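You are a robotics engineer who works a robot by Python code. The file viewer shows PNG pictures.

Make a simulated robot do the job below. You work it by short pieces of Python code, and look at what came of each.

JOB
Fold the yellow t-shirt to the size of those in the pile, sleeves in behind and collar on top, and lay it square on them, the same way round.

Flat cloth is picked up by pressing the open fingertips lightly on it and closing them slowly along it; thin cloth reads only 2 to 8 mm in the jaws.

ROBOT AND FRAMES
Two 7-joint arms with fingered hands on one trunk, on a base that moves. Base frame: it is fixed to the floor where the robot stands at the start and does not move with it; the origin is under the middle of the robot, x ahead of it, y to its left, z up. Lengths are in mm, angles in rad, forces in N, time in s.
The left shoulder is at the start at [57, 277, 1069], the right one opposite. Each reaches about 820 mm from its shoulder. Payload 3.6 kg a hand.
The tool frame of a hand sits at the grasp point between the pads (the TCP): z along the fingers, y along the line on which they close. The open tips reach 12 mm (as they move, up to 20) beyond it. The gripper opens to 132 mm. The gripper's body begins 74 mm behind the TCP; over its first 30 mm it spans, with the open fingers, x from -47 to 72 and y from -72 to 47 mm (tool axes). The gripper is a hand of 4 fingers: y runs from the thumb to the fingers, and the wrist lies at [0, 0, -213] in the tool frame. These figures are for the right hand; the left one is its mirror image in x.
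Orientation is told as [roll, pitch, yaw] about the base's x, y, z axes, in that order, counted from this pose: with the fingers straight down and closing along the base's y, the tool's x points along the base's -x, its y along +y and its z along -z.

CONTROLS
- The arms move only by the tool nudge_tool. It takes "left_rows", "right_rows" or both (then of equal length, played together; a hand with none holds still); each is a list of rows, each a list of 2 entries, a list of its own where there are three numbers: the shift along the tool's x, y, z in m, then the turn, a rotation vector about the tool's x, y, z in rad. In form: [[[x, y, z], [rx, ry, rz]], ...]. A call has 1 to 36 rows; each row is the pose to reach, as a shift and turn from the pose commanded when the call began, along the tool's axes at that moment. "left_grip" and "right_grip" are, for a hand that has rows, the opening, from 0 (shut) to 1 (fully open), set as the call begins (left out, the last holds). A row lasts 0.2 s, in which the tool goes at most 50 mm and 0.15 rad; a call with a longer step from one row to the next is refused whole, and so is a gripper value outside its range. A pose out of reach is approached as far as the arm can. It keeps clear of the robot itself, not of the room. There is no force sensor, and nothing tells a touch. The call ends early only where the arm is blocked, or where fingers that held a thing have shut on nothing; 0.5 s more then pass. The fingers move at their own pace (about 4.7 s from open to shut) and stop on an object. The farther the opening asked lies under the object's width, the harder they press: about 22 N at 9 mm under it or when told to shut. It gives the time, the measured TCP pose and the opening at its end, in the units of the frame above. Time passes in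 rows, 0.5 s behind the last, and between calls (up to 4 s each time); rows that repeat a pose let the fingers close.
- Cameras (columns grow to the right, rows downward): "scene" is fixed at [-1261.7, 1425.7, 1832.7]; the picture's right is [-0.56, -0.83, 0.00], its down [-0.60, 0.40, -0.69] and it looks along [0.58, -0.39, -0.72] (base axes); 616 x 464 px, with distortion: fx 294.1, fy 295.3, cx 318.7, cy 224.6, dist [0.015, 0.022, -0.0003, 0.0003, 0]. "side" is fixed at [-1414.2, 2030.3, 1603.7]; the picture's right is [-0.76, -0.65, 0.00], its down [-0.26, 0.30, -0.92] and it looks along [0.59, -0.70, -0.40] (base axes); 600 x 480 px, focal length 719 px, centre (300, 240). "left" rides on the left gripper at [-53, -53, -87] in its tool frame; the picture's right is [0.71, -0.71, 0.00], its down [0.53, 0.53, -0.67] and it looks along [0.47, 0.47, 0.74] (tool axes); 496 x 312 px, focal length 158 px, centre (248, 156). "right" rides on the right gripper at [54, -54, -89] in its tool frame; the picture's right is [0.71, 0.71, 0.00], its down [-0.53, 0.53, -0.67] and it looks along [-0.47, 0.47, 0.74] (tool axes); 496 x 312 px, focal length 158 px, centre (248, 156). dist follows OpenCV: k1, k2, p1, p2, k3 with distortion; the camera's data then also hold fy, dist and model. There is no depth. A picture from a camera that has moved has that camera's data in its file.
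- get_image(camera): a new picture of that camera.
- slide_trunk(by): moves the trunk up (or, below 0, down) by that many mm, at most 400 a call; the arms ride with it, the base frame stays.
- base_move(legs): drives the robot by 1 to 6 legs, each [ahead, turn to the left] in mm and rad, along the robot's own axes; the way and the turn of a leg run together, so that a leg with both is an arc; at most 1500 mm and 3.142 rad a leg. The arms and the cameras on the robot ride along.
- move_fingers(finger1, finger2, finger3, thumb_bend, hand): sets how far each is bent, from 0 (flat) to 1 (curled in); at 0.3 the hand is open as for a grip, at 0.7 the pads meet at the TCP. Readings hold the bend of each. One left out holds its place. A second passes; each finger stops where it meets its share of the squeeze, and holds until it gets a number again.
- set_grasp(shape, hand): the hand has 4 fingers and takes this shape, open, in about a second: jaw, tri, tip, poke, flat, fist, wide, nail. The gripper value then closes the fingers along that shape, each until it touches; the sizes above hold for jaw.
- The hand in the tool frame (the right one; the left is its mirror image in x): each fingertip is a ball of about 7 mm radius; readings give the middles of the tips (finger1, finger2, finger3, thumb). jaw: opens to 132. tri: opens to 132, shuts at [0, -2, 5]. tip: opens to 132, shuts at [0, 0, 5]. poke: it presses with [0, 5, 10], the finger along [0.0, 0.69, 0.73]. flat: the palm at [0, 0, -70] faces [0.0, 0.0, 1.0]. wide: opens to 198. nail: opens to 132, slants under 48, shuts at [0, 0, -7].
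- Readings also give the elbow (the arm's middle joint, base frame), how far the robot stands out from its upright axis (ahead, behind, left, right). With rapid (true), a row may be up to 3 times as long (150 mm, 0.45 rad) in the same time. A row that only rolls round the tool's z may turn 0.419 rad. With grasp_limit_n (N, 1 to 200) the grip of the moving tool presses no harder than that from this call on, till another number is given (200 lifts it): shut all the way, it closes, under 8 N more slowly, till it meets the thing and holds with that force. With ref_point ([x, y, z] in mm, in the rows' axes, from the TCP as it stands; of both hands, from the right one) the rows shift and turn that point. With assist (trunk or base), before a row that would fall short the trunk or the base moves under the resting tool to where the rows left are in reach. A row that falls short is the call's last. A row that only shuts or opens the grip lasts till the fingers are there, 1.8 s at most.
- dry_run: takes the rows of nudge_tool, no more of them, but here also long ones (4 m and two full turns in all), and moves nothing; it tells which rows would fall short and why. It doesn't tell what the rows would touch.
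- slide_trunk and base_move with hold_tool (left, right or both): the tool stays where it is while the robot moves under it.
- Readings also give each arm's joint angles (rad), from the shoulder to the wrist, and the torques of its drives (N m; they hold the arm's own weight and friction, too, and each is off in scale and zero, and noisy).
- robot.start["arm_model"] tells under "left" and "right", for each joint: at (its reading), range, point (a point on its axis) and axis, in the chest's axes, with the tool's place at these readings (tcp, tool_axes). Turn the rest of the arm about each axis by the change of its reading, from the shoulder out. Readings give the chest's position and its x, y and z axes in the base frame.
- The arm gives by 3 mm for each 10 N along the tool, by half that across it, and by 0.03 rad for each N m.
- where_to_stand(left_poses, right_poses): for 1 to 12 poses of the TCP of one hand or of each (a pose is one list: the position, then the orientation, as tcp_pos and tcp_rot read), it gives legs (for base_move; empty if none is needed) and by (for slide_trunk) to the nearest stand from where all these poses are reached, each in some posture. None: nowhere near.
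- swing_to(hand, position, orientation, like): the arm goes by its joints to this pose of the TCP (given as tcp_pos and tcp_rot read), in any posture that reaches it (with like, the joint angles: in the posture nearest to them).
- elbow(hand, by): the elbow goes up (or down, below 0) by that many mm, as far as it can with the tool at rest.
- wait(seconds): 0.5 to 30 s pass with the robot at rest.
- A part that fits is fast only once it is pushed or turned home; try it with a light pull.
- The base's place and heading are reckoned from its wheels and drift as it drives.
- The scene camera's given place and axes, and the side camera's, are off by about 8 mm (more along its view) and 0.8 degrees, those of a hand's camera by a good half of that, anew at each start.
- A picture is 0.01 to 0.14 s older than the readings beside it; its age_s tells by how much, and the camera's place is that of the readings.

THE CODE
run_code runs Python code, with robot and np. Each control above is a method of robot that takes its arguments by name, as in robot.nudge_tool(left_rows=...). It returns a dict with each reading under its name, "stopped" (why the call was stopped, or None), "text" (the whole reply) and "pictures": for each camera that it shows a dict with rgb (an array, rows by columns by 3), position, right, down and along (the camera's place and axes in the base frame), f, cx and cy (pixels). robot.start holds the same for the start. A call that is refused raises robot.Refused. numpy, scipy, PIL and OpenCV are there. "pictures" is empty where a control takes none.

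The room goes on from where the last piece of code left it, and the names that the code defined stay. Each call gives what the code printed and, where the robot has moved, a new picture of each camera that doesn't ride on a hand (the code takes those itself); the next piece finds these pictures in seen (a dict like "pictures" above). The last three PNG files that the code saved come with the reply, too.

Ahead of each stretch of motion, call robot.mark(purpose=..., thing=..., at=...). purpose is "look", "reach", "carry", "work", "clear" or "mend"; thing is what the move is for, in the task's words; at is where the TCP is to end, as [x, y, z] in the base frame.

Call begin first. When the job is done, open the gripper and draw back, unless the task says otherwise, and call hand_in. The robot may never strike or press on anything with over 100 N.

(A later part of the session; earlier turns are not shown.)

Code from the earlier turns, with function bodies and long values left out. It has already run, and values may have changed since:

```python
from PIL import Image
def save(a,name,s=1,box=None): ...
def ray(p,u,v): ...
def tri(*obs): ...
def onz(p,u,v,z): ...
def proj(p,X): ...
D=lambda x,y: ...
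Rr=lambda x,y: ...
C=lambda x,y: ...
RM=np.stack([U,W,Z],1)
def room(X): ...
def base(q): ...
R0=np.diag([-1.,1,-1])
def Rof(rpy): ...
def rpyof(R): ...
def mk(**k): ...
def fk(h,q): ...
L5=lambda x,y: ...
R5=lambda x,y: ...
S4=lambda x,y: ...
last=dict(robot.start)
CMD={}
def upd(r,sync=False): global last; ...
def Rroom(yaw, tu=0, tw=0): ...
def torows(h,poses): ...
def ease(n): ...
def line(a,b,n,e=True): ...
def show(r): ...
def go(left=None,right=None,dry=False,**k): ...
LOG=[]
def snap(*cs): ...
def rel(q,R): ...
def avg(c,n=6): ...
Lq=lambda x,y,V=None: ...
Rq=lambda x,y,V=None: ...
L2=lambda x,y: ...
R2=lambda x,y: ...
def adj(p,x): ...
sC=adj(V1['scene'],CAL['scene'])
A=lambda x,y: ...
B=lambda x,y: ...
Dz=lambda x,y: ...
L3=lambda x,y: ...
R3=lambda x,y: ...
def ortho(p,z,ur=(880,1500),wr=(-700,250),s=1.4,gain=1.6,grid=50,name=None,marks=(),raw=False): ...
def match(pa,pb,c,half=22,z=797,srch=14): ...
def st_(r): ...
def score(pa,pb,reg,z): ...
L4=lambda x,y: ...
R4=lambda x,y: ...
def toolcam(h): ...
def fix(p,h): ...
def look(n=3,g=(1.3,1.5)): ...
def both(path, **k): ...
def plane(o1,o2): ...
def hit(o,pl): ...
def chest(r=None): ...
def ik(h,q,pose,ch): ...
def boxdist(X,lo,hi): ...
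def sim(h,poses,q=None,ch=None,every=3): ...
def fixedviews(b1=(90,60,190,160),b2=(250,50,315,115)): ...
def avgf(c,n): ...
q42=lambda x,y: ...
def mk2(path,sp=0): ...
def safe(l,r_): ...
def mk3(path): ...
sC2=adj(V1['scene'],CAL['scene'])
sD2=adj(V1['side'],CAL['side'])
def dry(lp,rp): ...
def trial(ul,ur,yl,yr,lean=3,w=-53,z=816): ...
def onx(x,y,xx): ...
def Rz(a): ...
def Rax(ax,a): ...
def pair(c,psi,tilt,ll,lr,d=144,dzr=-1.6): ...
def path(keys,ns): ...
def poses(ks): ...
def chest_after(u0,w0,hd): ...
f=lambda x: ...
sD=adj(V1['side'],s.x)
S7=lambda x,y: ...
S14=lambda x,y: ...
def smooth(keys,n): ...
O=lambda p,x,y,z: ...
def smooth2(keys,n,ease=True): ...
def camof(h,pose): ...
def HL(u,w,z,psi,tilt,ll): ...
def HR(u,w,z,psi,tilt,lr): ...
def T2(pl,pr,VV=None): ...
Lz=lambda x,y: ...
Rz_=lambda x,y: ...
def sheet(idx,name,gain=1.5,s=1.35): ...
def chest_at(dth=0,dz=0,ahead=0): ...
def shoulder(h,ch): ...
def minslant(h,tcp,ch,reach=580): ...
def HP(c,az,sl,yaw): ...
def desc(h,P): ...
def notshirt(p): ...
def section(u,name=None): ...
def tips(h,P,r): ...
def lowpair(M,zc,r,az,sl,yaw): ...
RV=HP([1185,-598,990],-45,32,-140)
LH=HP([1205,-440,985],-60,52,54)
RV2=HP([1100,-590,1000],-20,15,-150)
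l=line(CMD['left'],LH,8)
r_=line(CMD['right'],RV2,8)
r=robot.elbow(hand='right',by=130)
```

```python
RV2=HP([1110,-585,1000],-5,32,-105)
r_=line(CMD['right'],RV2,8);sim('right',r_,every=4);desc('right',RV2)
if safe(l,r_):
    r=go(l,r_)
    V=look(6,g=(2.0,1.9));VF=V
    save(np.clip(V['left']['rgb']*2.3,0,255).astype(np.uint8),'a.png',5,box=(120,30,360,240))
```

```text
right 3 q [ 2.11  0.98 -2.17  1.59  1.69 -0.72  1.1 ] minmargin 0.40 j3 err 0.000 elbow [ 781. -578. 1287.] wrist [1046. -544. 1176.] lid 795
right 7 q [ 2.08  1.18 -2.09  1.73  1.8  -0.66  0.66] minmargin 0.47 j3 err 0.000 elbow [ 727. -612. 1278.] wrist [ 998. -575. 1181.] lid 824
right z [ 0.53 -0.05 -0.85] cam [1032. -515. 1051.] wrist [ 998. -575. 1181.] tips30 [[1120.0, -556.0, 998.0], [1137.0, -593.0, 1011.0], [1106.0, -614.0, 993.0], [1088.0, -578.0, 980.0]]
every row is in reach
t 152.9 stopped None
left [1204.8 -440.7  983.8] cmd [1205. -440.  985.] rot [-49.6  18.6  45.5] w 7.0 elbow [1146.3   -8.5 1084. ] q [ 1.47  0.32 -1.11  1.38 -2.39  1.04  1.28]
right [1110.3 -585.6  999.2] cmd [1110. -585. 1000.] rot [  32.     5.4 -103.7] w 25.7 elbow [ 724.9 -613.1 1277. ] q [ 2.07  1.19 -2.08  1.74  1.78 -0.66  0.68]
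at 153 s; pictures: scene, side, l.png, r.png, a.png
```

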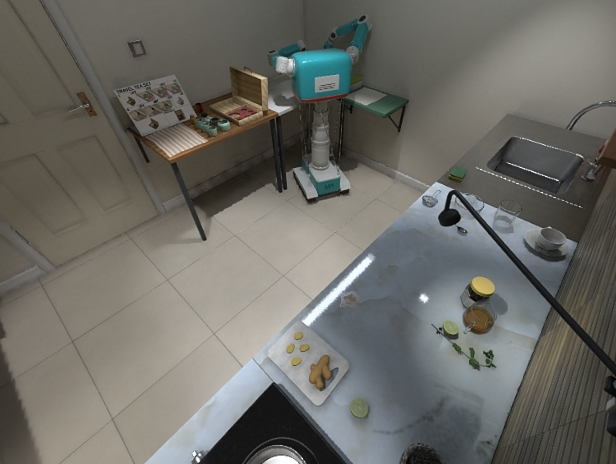

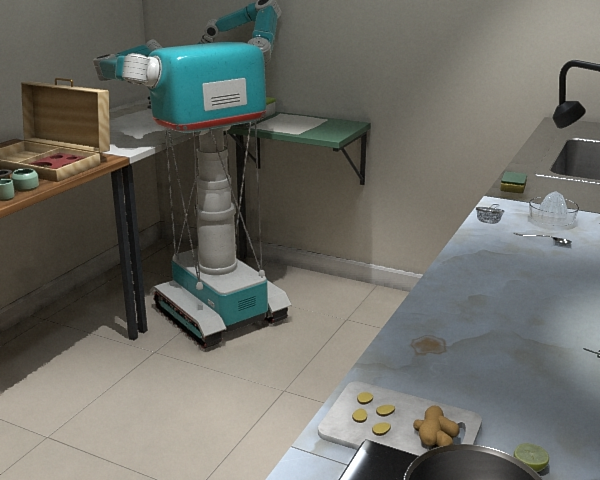

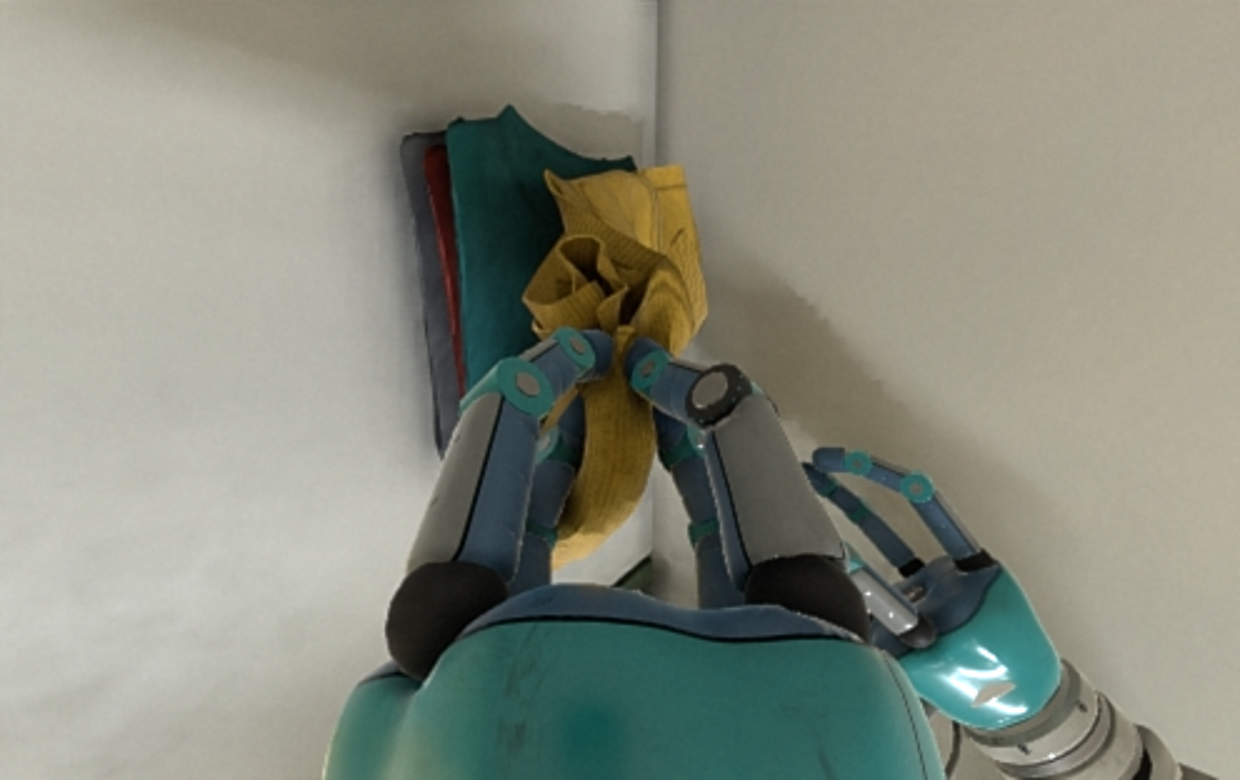

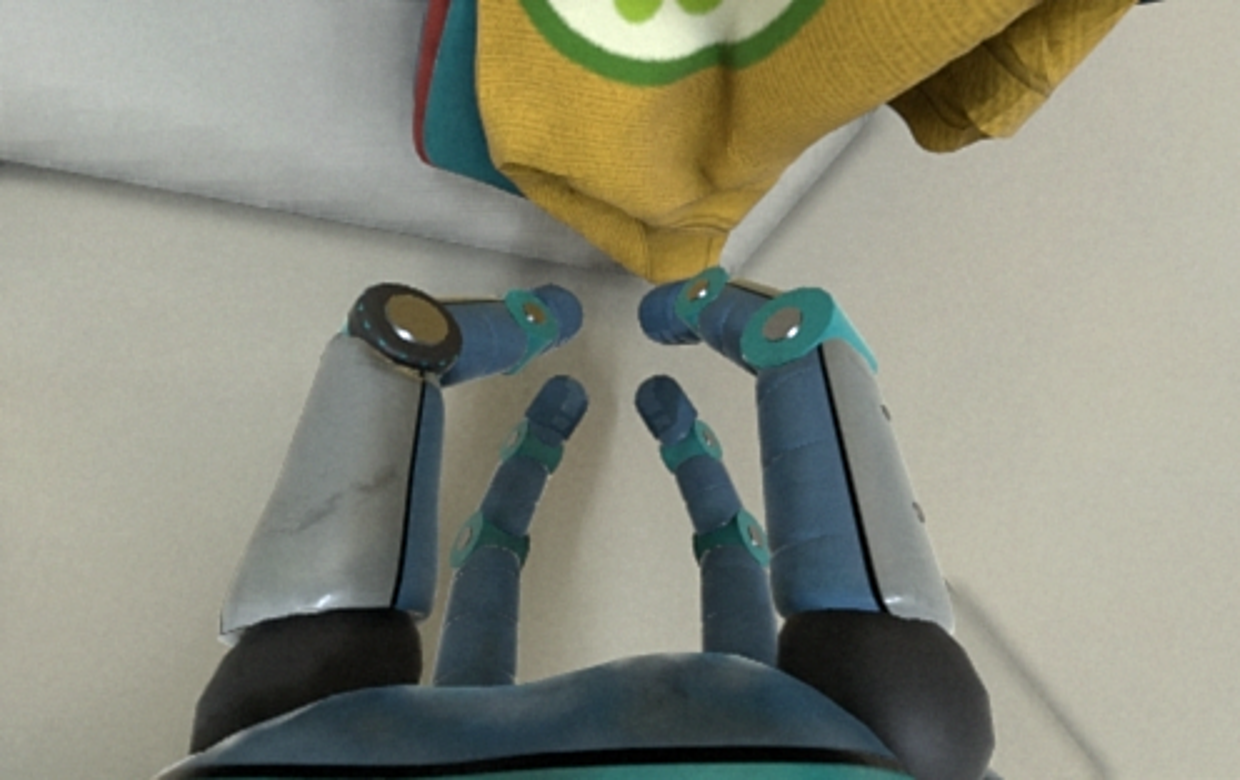

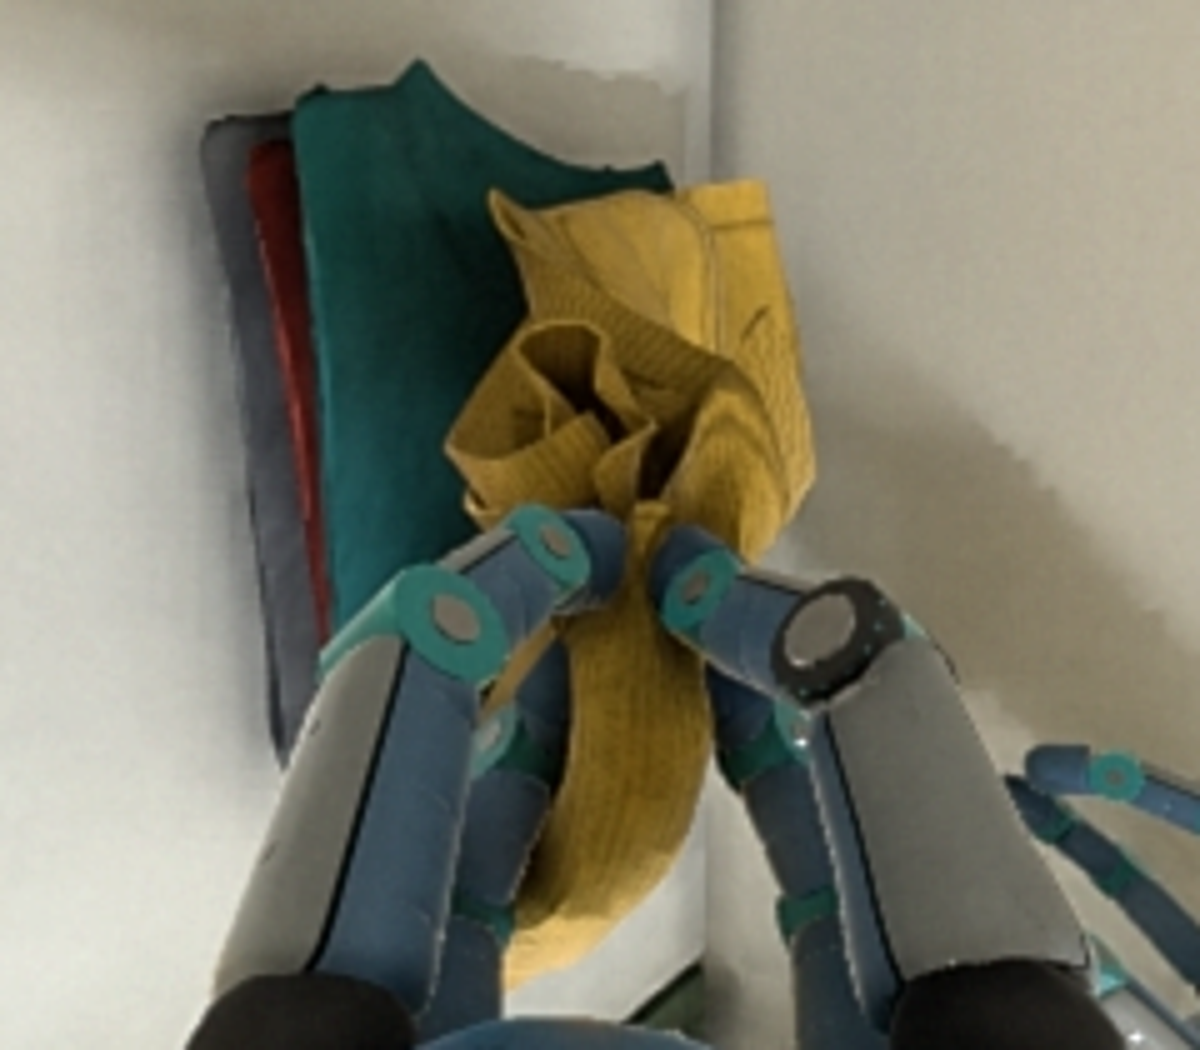

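```python
L1=HP([1170,-430,1100],-60,56,54);L2=HP([1105,-335,1210],-62,55,54)
l=line(CMD['left'],L1,5,False)+line(L1,L2,6,False)
R1=HP([1080,-530,1020],10,32,-105)
r_=line(CMD['right'],R1,11)
q=sim('left',l,every=4);qr=sim('right',r_,every=4);print(safe(l,r_))
for dth in (0.2,0.41):
    ch=chest_at(dth,0)
    for h,qq in (('left',q),('right',qr)):print(dth,h,room(fk(h,qq)[2]@ch[1].T+ch[0])[[1,3,5]].round().tolist())
```

```text
left 3 q [ 1.59  0.37 -1.02  1.5  -2.32  1.17  1.33] minmargin 0.54 j5 err 0.000 elbow [1151.   -6. 1129.] wrist [1090. -281. 1199.] lid 256
left 7 q [ 1.68  0.49 -0.91  1.72 -2.19  1.36  1.39] minmargin 0.65 j6 err 0.000 elbow [1159.   19. 1171.] wrist [1052. -229. 1276.] lid 244
left 10 q [ 1.76  0.57 -0.8   1.85 -2.05  1.5   1.44] minmargin 0.51 j6 err 0.000 elbow [1160.   40. 1205.] wrist [1023. -181. 1332.] lid 240
right 3 q [ 2.08  1.22 -2.06  1.78  1.82 -0.68  0.67] minmargin 0.50 j3 err 0.000 elbow [ 718. -615. 1279.] wrist [ 988. -567. 1188.] lid 812
right 7 q [ 2.1   1.25 -2.04  1.85  1.87 -0.68  0.68] minmargin 0.52 j3 err 0.000 elbow [ 706. -617. 1282.] wrist [ 975. -555. 1196.] lid 792
right 10 q [ 2.11  1.27 -2.03  1.89  1.89 -0.69  0.69] minmargin 0.54 j3 err 0.000 elbow [ 700. -618. 1284.] wrist [ 969. -550. 1201.] lid 782
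every row is in reach
True
0.2 left [[824.0, 167.0, 1127.0], [1125.0, 127.0, 1205.0], [1035.0, -117.0, 1332.0]]
0.2 right [[681.0, -363.0, 1133.0], [805.0, -609.0, 1284.0], [1055.0, -489.0, 1201.0]]
0.41 left [[768.0, 185.0, 1127.0], [1070.0, 209.0, 1205.0], [1033.0, -48.0, 1332.0]]
0.41 right [[738.0, -363.0, 1133.0], [910.0, -577.0, 1284.0], [1130.0, -408.0, 1201.0]]
at 157 s; pictures: scene, side
```

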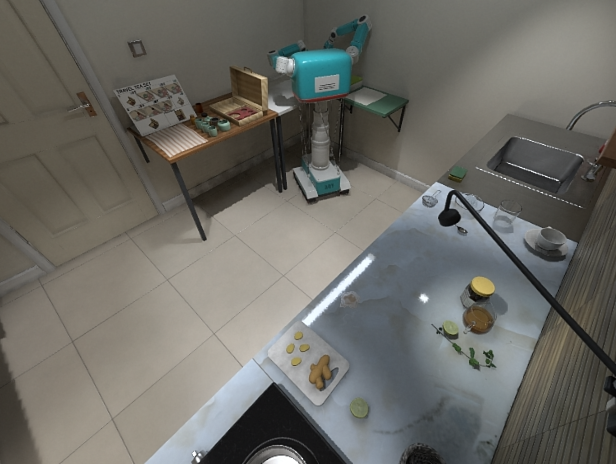

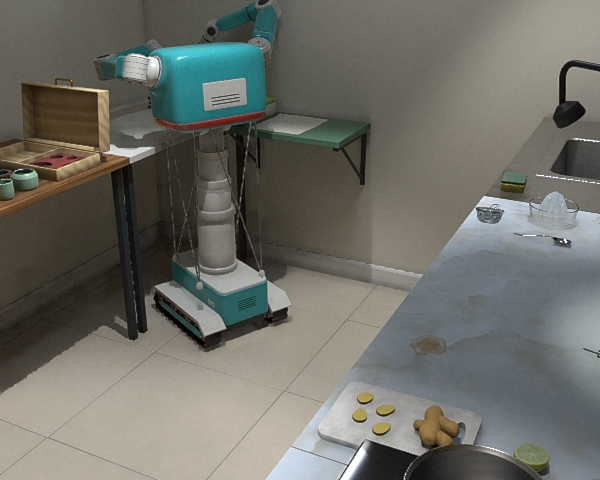

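```python
robot.mark(purpose='mend',thing='yellow t-shirt: back to the table to fold it narrower',at=[float(x) for x in L2[0]])
if robot.dry_run(left_rows=torows('left',l))['text'].startswith('every'):
    r=go(l,None)
    if not r['stopped']:
        r=robot.base_move(legs=[[0,0.38]]);upd(r,sync=True);show(r);print(r['robot x, y, heading'])
        V=look(3,g=(1.7,1.7))
```

```text
t 160.2 stopped None
left [1104.8 -335.4 1208.2] cmd [1105. -335. 1210.] rot [-52.   21.1  43.5] w 5.9 elbow [1159.6   42.  1207. ] q [ 1.76  0.58 -0.81  1.85 -2.04  1.49  1.44]
right [1110.  -585.7  998.9] cmd [1110. -585. 1000.] rot [  31.9    5.4 -103.2] w 25.7 elbow [ 725.1 -612.3 1278. ] q [ 2.08  1.19 -2.09  1.73  1.79 -0.66  0.66]
t 162.4 stopped None
left [1170.2 -186.7 1207.7] cmd [1170.2 -186.7 1207.7] rot [-51.9  21.1  65.4] w 3.5 elbow [1079.8  183.7 1207. ] q [ 1.76  0.58 -0.81  1.85 -2.04  1.49  1.44]
right [1267.6 -416.7  998.8] cmd [1267.6 -416.7  998.8] rot [ 31.6   5.4 -81.5] w 25.7 elbow [ 920.6 -584.9 1278. ] q [ 2.08  1.19 -2.09  1.73  1.8  -0.66  0.66]
[711.7, 70.6, 0.164]
at 163 s; pictures: scene, side, l.png, r.png
```

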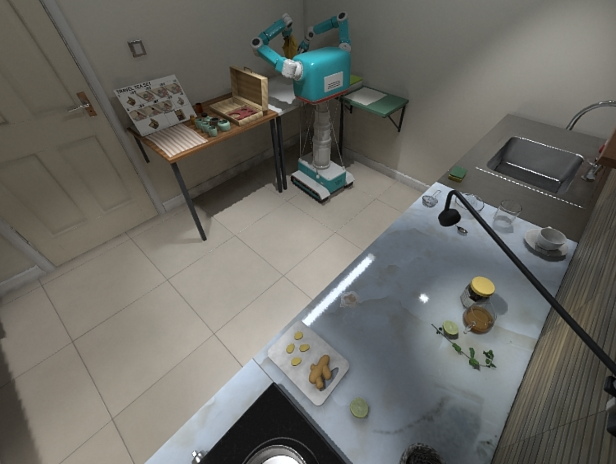

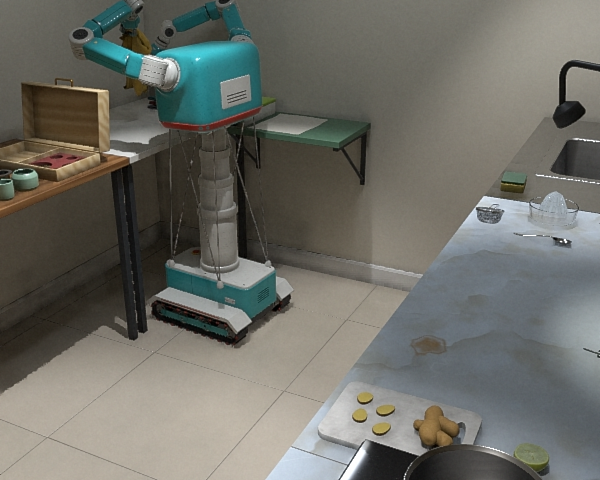

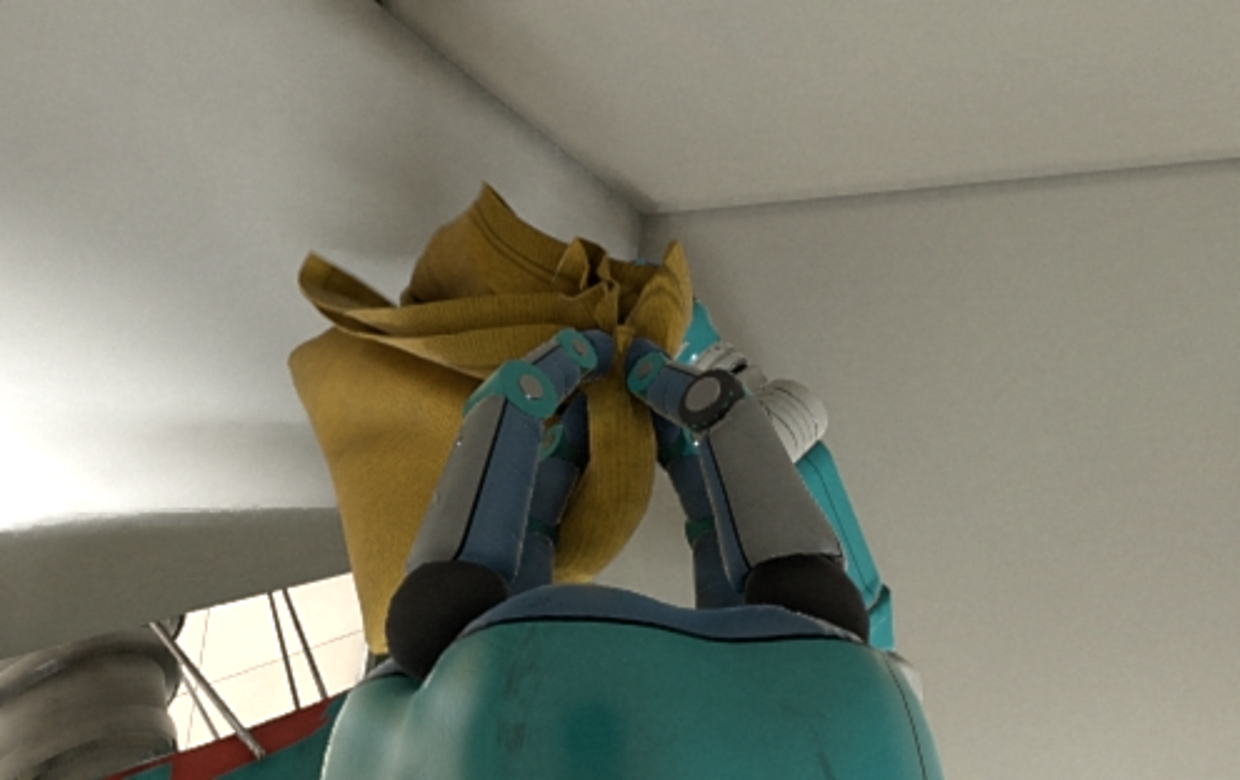

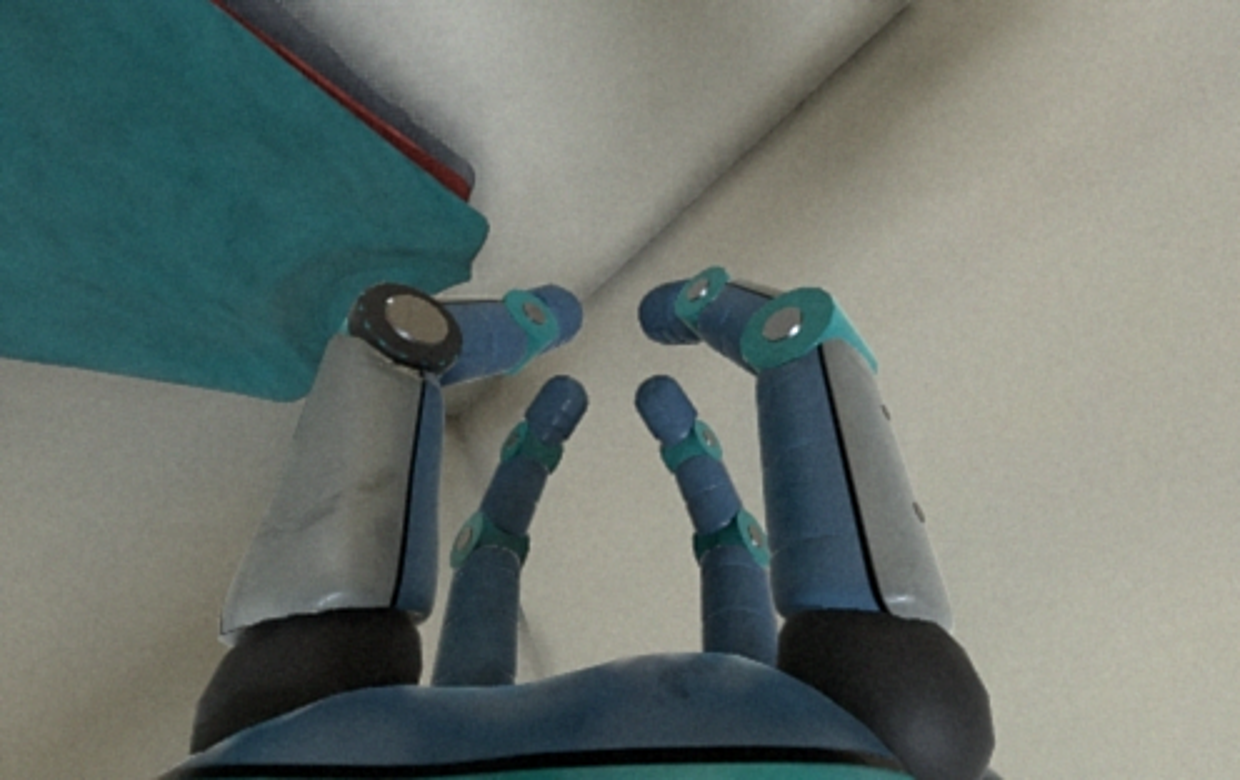

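```python
print(last['left_fingertips'],last['left_bend'])
def fx(n=4,b1=(90,0,200,125),b2=(255,15,320,95)):
    a=np.mean([robot.get_image(camera='side')['pictures']['side']['rgb'] for _ in range(n)],0)
    b=np.mean([robot.get_image(camera='scene')['pictures']['scene']['rgb'] for _ in range(n)],0)
    A=Image.fromarray(np.clip(a*1.7,0,255).astype(np.uint8)).crop(b1);B=Image.fromarray(np.clip(b*1.7,0,255).astype(np.uint8)).crop(b2)
    A=A.resize((A.width*6,A.height*6),Image.BICUBIC);B=B.resize((B.width*9,B.height*9),Image.BICUBIC)
    I=Image.new('RGB',(A.width+B.width,max(A.height,B.height)));I.paste(A,(0,0));I.paste(B,(A.width,0));I.save('f.png')
fx()
tg=np.array([[1170,-187,1208],[1170,-187,930],[1080,-187,1060],[1260,-187,1060]],float)
for k in (([1200,-400,1060],105,75,-30),([1220,-400,1060],90,75,-130),([1200,-400,1080],95,70,-85)):
    P_=HP(*k);print(k,proj(camof('right',P_),base(tg)).round().tolist());desc('right',P_);sim('right',line(CMD['right'],P_,16),every=8)
```

```text
[[-11.3, 0.2, 7.1], [0.1, 12.3, 1.6], [11.6, -0.5, 1.2], [-0.1, -7.1, 6.8]] [0.66, 0.69, 0.69, 0.7]
([1200, -400, 1060], 105, 75, -30) [[374.0, 93.0], [210.0, 79.0], [288.0, 18.0], [272.0, 134.0]]
right z [-0.25  0.93 -0.26] cam [1148. -502. 1083.] wrist [1253. -599. 1115.] tips30 [[1177.0, -396.0, 1079.0], [1218.0, -384.0, 1079.0], [1221.0, -395.0, 1038.0], [1180.0, -406.0, 1038.0]]
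right 7 q [ 1.63  1.32 -1.58  1.46  2.64 -0.99 -0.48] minmargin 0.22 j5 err 0.000 elbow [ 907. -635. 1199.] wrist [1185. -562. 1169.] lid 707
right 15 q [ 1.43  1.06 -1.39  0.95  3.02 -1.71 -0.92] minmargin -0.15 j5 err 0.000 elbow [ 965. -598. 1137.] wrist [1253. -599. 1115.] lid 714
([1220, -400, 1060], 90, 75, -130) [[187.0, -299.0], [220.0, 99.0], [145.0, 12.0], [278.0, 27.0]]
right z [ 0.    0.97 -0.26] cam [1213. -465. 1156.] wrist [1220. -606. 1115.] tips30 [[1239.0, -389.0, 1081.0], [1243.0, -400.0, 1040.0], [1201.0, -401.0, 1036.0], [1197.0, -390.0, 1077.0]]
right 7 q [ 1.79  1.21 -1.78  1.33  2.65 -1.11  0.34] minmargin 0.21 j5 err 0.000 elbow [ 933. -606. 1224.] wrist [1214. -544. 1190.] lid 701
right 15 q [ 1.54  1.2  -1.65  1.17  3.22 -1.37  0.52] minmargin -0.36 j5 err 0.000 elbow [ 936. -620. 1170.] wrist [1220. -606. 1115.] lid 716
([1200, -400, 1080], 95, 70, -85) [[410.0, -124.0], [219.0, 84.0], [220.0, -39.0], [301.0, 81.0]]
right z [-0.08  0.94 -0.34] cam [1152. -469. 1161.] wrist [1217. -599. 1153.] tips30 [[1199.0, -385.0, 1106.0], [1230.0, -393.0, 1078.0], [1200.0, -406.0, 1050.0], [1170.0, -398.0, 1078.0]]
right 7 q [ 1.78  1.29 -1.72  1.45  2.59 -1.03  0.03] minmargin 0.28 j5 err 0.000 elbow [ 913. -622. 1226.] wrist [1190. -544. 1198.] lid 701
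right 15 q [ 1.57  1.23 -1.57  1.2   3.08 -1.44 -0.09] minmargin -0.22 j5 err 0.000 elbow [ 930. -623. 1181.] wrist [1218. -599. 1153.] lid 715
at 166 s; pictures: f.png
```

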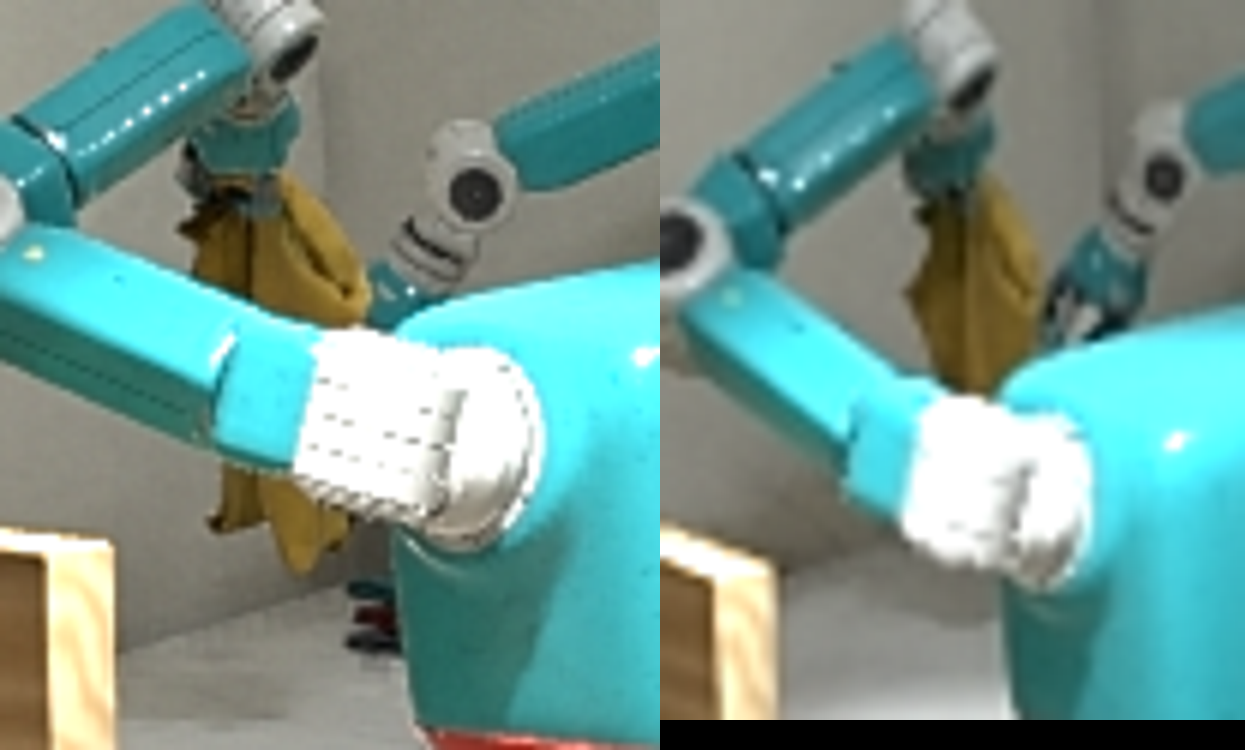

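```python
V=look(8,g=(2.0,1.7));VG=V;p=V['left'];print(room(p['position']))
save(np.clip(p['rgb']*2.4,0,255).astype(np.uint8),'a.png',6,box=(100,55,300,200))
def T(*obs):
    X,e=tri(*obs);return room(X).round(),e
for nm,C1,C2 in (('old',sC,sD),('2',sC2,sD2)):
    print(nm,'hem',T((p,312/2.5,255/2.5),(C2,90+210/6,525/6)),'tipR',T((p,485/2.5,183/2.5),(C1,255+245/9,15+293/9)),'low',T((p,290/2.5,360/2.5),(C2,90+300/6,572/6)),'tipL',T((p,680/2.5,243/2.5),(C2,90+182/6,230/6)))
```

```text
[1174.7  -88.8 1282.2]
old hem (array([1207., -164.,  963.]), [1.9, 1.9]) tipR (array([1252., -198., 1091.]), [2.6, 2.6]) low (array([1135., -169.,  934.]), [3.4, 3.4]) tipL (array([1250., -238., 1169.]), [16.0, 16.0])
2 hem (array([1206., -168.,  954.]), [5.0, 5.0]) tipR (array([1252., -198., 1091.]), [2.6, 2.6]) low (array([1132., -173.,  925.]), [6.0, 6.0]) tipL (array([1256., -254., 1159.]), [15.5, 15.5])
at 166 s; pictures: l.png, r.png, a.png
```

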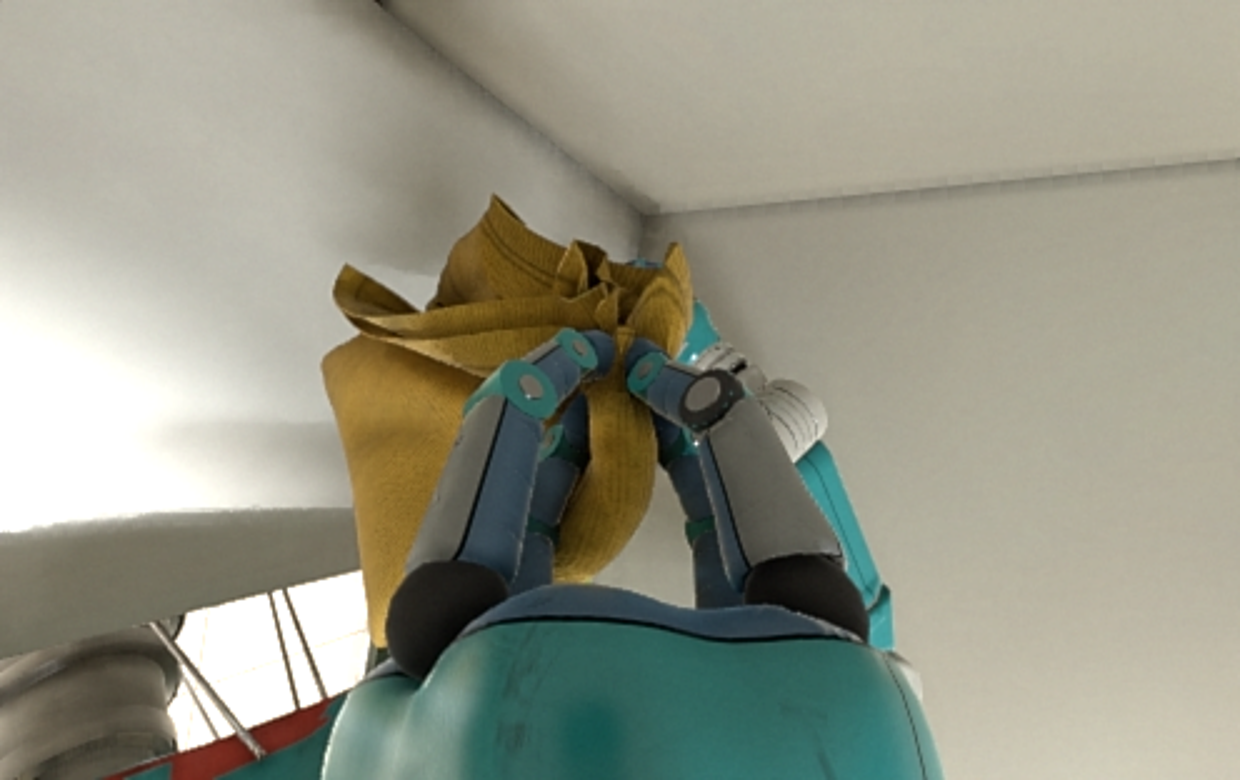

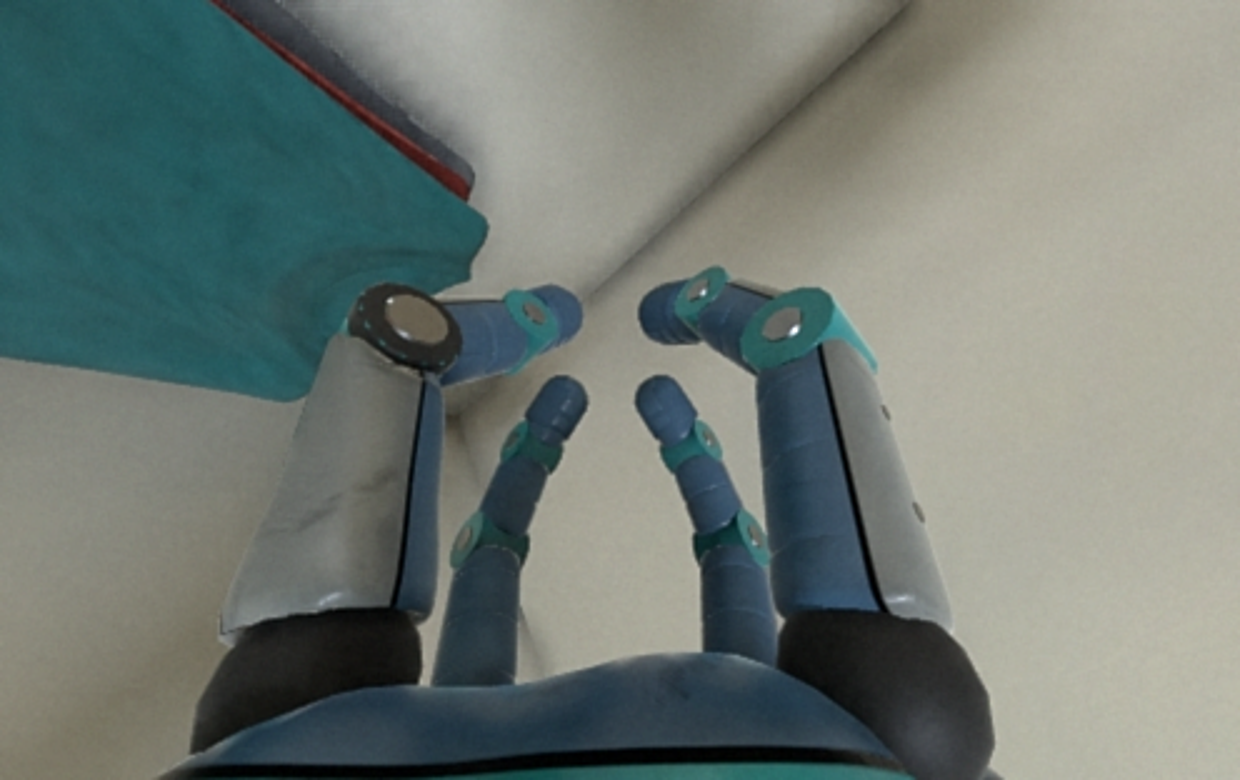

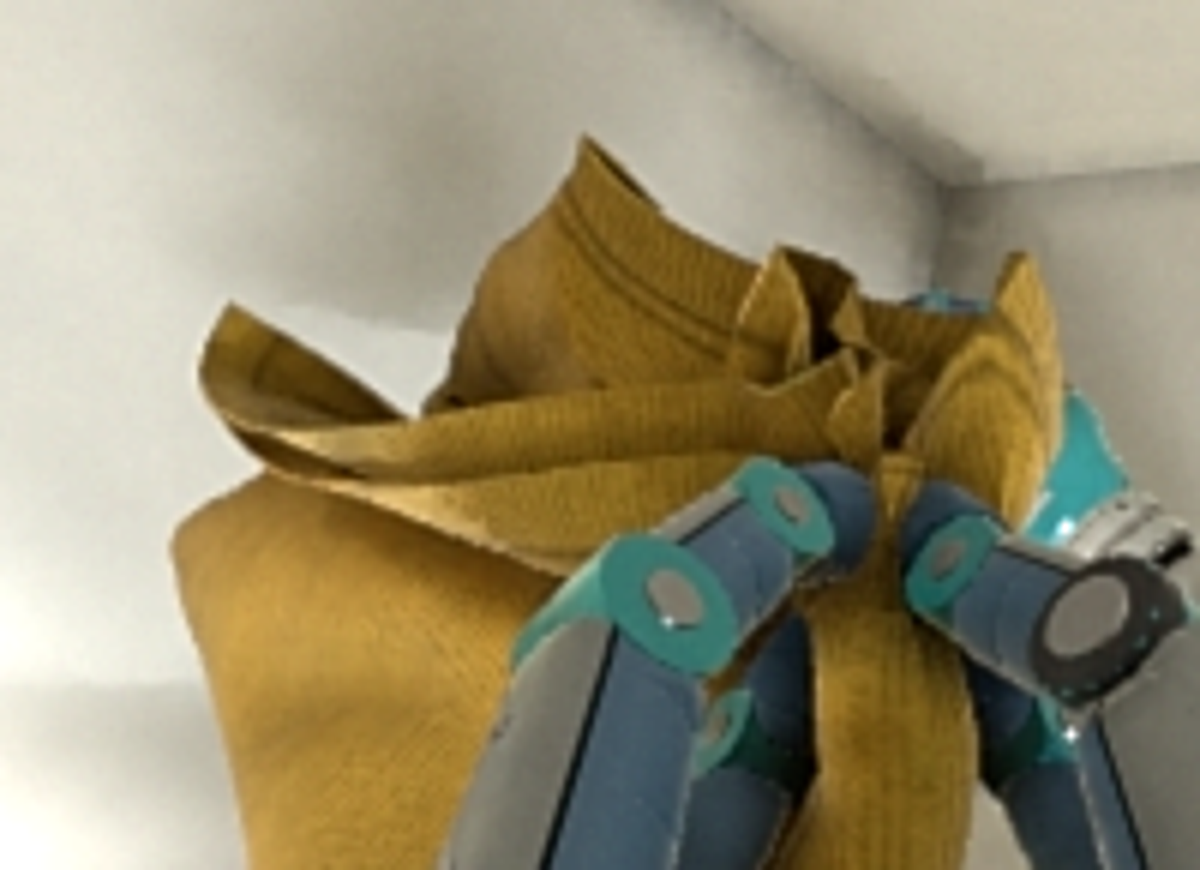

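```python
print('hem',T((p,346/2.5,265/2.5),(sD,90+210/6,525/6)),'tipR',T((p,493/2.5,194/2.5),(sC,255+245/9,15+293/9)),'low',T((p,322/2.5,362/2.5),(sD,90+300/6,572/6)))
r=robot.slide_trunk(by=160);upd(r,sync=True);show(r);print(r['left_fingertips'])
def azsl(P):
    z=RM.T@P[1][:,2];az=np.degrees(np.arctan2(z[1],z[0]));sl=np.degrees(np.arccos(-z[2]))
    ax=[np.sin(np.radians(az)),-np.cos(np.radians(az)),0];M=Rax(ax,sl).T@RM.T@P[1]@R0.T
    return round(az),round(sl),round(np.degrees(np.arctan2(M[1,0],M[0,0])))
print(azsl(CMD['left']),azsl(CMD['right']))
```

```text
hem (array([1212., -179.,  960.]), [4.3, 4.3]) tipR (array([1251., -200., 1092.]), [0.3, 0.3]) low (array([1140., -184.,  932.]), [2.1, 2.1])
t 168.7 stopped None
left [1169.8 -186.7 1367. ] cmd [1169.8 -186.7 1367. ] rot [-51.9  21.1  65.4] w 3.5 elbow [1073.1  181.2 1359. ] q [ 1.69  0.55 -0.78  1.83 -2.06  1.49  1.41]
right [1267.4 -416.3 1158.2] cmd [1267.4 -416.3 1158.2] rot [ 31.6   5.5 -81.3] w 25.7 elbow [ 925.9 -621.1 1323.8] q [ 1.41  1.18 -1.19  1.69  1.45 -1.11  0.66]
[[-11.3, 0.2, 7.1], [0.1, 12.3, 1.6], [11.6, -0.5, 1.2], [0.5, -7.1, 7.6]]
(-40, 55, 76) (18, 32, -83)
at 169 s; pictures: scene, side
```

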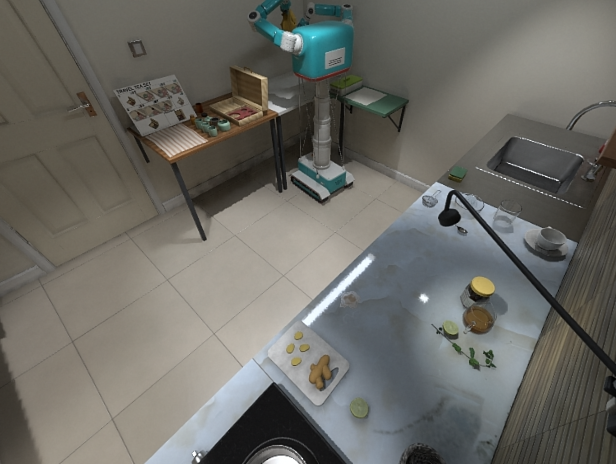

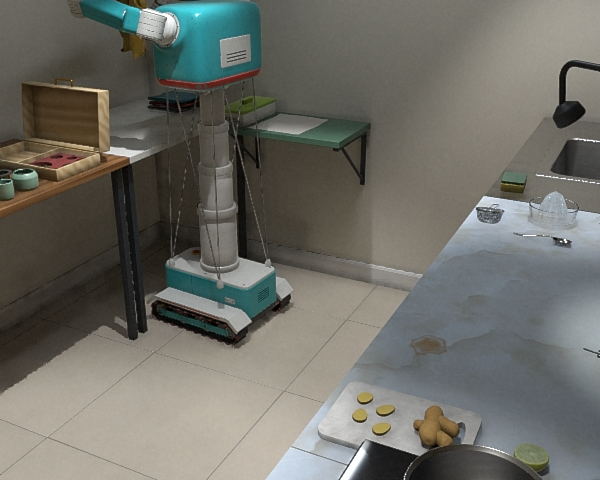

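```python
L3=HP([1230,-70,1280],-50,32,-45)
l=line(CMD['left'],L3,18);sim('left',l,every=6)
for k in (([1150,-215,1090],60,62,-75),([1160,-220,1090],70,62,-65),([1170,-230,1090],75,60,-15)):
    R2=HP(*k);desc('right',R2);r_=line(CMD['right'],R2,18);sim('right',r_,every=6)
```

```text
left 5 q [ 1.61  0.69 -0.8   1.82 -1.87  1.35  0.66] minmargin 0.66 j6 err 0.000 elbow [1070.  230. 1346.] wrist [1080.  -28. 1477.] lid 267
left 11 q [ 1.58  0.78 -0.84  1.7  -1.64  1.37 -0.4 ] minmargin 0.64 j6 err 0.000 elbow [1063.  257. 1343.] wrist [1134.    7. 1469.] lid 263
left 17 q [ 1.59  0.8  -0.9   1.64 -1.6   1.45 -1.08] minmargin 0.55 j6 err 0.000 elbow [1061.  264. 1345.] wrist [1157.   16. 1460.] lid 265
right z [ 0.44  0.76 -0.47] cam [1045. -244. 1131.] wrist [1056. -378. 1190.] tips30 [[1139.0, -192.0, 1106.0], [1176.0, -213.0, 1106.0], [1166.0, -230.0, 1069.0], [1129.0, -209.0, 1069.0]]
right 5 q [ 1.29  1.21 -1.14  1.87  1.45 -0.91  0.76] minmargin 0.64 j4 err 0.000 elbow [ 914. -634. 1302.] wrist [1124. -434. 1304.] lid 639
right 11 q [ 1.12  1.17 -1.12  2.05  1.32 -0.63  0.9 ] minmargin 0.46 j4 err 0.000 elbow [ 909. -638. 1260.] wrist [1082. -406. 1242.] lid 570
right 17 q [ 0.96  1.06 -1.09  2.12  1.12 -0.46  1.  ] minmargin 0.39 j4 err 0.000 elbow [ 911. -628. 1209.] wrist [1056. -378. 1190.] lid 519
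right z [ 0.3   0.83 -0.47] cam [1062. -267. 1131.] wrist [1096. -397. 1190.] tips30 [[1145.0, -199.0, 1106.0], [1185.0, -214.0, 1106.0], [1178.0, -232.0, 1069.0], [1138.0, -218.0, 1069.0]]
right 5 q [ 1.29  1.2  -1.13  1.83  1.53 -0.92  0.65] minmargin 0.69 j4 err 0.000 elbow [ 916. -633. 1300.] wrist [1133. -442. 1305.] lid 643
right 11 q [ 1.11  1.15 -1.08  1.94  1.62 -0.65  0.53] minmargin 0.57 j4 err 0.000 elbow [ 912. -635. 1255.] wrist [1107. -421. 1244.] lid 578
right 17 q [ 0.96  1.03 -1.04  1.96  1.74 -0.51  0.31] minmargin 0.56 j4 err 0.000 elbow [ 916. -623. 1205.] wrist [1096. -397. 1190.] lid 528
right z [ 0.22  0.84 -0.5 ] cam [1091. -316. 1087.] wrist [1122. -408. 1196.] tips30 [[1142.0, -218.0, 1088.0], [1175.0, -211.0, 1114.0], [1200.0, -234.0, 1088.0], [1167.0, -240.0, 1062.0]]
right 5 q [ 1.27  1.22 -1.14  1.85  1.48 -0.86  0.43] minmargin 0.66 j4 err 0.000 elbow [ 910. -637. 1299.] wrist [1127. -446. 1299.] lid 646
right 11 q [ 1.1   1.15 -1.08  1.91  1.69 -0.62 -0.15] minmargin 0.60 j4 err 0.000 elbow [ 910. -637. 1254.] wrist [1113. -432. 1239.] lid 586
right 17 q [ 0.96  1.   -0.99  1.85  1.92 -0.66 -0.7 ] minmargin 0.67 j4 err 0.000 elbow [ 921. -616. 1200.] wrist [1122. -408. 1196.] lid 539
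at 169 s; pictures: none, as the robot has not moved
```

```python
L3=HP([1250,10,1280],-45,34,-45)
l=line(CMD['left'],L3,18);sim('left',l,every=6)
for k in (([1190,-135,1090],65,62,-25),([1195,-135,1090],65,58,-70)):
    R2=HP(*k);desc('right',R2);r_=line(CMD['right'],R2,18);sim('right',r_,every=3)
```

```text
left 5 q [ 1.59  0.75 -0.78  1.85 -1.85  1.36  0.62] minmargin 0.65 j6 err 0.000 elbow [1066.  249. 1344.] wrist [1083.   -8. 1477.] lid 264
left 11 q [ 1.51  0.91 -0.8   1.76 -1.62  1.37 -0.49] minmargin 0.63 j6 err 0.000 elbow [1048.  300. 1336.] wrist [1139.   59. 1468.] lid 256
left 17 q [ 1.48  0.99 -0.83  1.7  -1.59  1.44 -1.22] minmargin 0.57 j6 err 0.000 elbow [1037.  322. 1333.] wrist [1166.   94. 1456.] lid 253
right z [ 0.37  0.8  -0.47] cam [1098. -206. 1084.] wrist [1110. -305. 1190.] tips30 [[1165.0, -118.0, 1088.0], [1198.0, -118.0, 1114.0], [1219.0, -144.0, 1088.0], [1186.0, -144.0, 1061.0]]
right 2 q [ 1.37  1.17 -1.18  1.77  1.41 -1.02  0.65] minmargin 0.74 j4 err 0.000 elbow [ 926. -624. 1314.] wrist [1144. -434. 1322.] lid 658
right 5 q [ 1.31  1.15 -1.17  1.87  1.35 -0.88  0.62] minmargin 0.64 j4 err 0.000 elbow [ 929. -622. 1299.] wrist [1127. -411. 1298.] lid 616
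right 8 q [ 1.25  1.08 -1.17  1.93  1.26 -0.74  0.56] minmargin 0.58 j4 err 0.000 elbow [ 938. -614. 1277.] wrist [1114. -384. 1267.] lid 566
right 11 q [ 1.21  0.99 -1.19  1.94  1.19 -0.61  0.45] minmargin 0.57 j4 err 0.000 elbow [ 952. -598. 1253.] wrist [1108. -354. 1236.] lid 516
right 14 q [ 1.19  0.9  -1.23  1.91  1.19 -0.48  0.3 ] minmargin 0.60 j4 err 0.000 elbow [ 967. -578. 1234.] wrist [1108. -326. 1208.] lid 472
right 17 q [ 1.2   0.82 -1.27  1.86  1.24 -0.39  0.15] minmargin 0.65 j4 err 0.000 elbow [ 978. -561. 1225.] wrist [1110. -305. 1190.] lid 441
right z [ 0.36  0.77 -0.53] cam [1094. -170. 1137.] wrist [1119. -299. 1203.] tips30 [[1182.0, -112.0, 1105.0], [1221.0, -130.0, 1105.0], [1211.0, -150.0, 1069.0], [1173.0, -132.0, 1069.0]]
right 2 q [ 1.37  1.16 -1.17  1.74  1.46 -1.05  0.7 ] minmargin 0.77 j4 err 0.000 elbow [ 930. -620. 1314.] wrist [1152. -434. 1327.] lid 659
right 5 q [ 1.33  1.12 -1.16  1.8   1.45 -0.96  0.75] minmargin 0.71 j4 err 0.000 elbow [ 937. -615. 1300.] wrist [1142. -410. 1307.] lid 616
right 8 q [ 1.28  1.04 -1.15  1.85  1.42 -0.84  0.81] minmargin 0.66 j4 err 0.000 elbow [ 948. -605. 1279.] wrist [1133. -381. 1281.] lid 566
right 11 q [ 1.22  0.95 -1.14  1.87  1.37 -0.73  0.84] minmargin 0.65 j4 err 0.000 elbow [ 962. -588. 1253.] wrist [1126. -350. 1251.] lid 515
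right 14 q [ 1.18  0.85 -1.15  1.86  1.32 -0.63  0.86] minmargin 0.66 j4 err 0.000 elbow [ 973. -569. 1227.] wrist [1121. -320. 1223.] lid 471
right 17 q [ 1.14  0.78 -1.15  1.83  1.29 -0.57  0.85] minmargin 0.68 j4 err 0.000 elbow [ 979. -552. 1208.] wrist [1119. -299. 1203.] lid 440
at 169 s; pictures: none, as the robot has not moved
```

```python
if safe(l,r_):
    robot.mark(purpose='mend',thing='yellow t-shirt: its right hem corner',at=[float(x) for x in R2[0]])
    r=go(l,r_,right_grip=0.7);print(r['left_fingertips'])
    V=look(1,g=(1.7,1.7))
```

```text
every row is in reach
t 174.6 stopped None
left [1249.7   10.4 1280.4] cmd [1250.   10. 1280.] rot [  0.2 -33.8 -45.3] w 3.1 elbow [1038.   320.8 1332.1] q [ 1.48  0.98 -0.81  1.7  -1.59  1.46 -1.23]
right [1196.2 -135.  1090.5] cmd [1195. -135. 1090.] rot [ 48.6  36.8 -53. ] w 92.4 elbow [ 980.2 -553.2 1210. ] q [ 1.16  0.78 -1.16  1.84  1.29 -0.56  0.86]
[[-11.3, 0.2, 7.1], [0.6, 14.4, 2.1], [12.8, -0.8, 3.1], [0.5, -7.1, 7.6]]
at 175 s; pictures: scene, side, l.png, r.png
```

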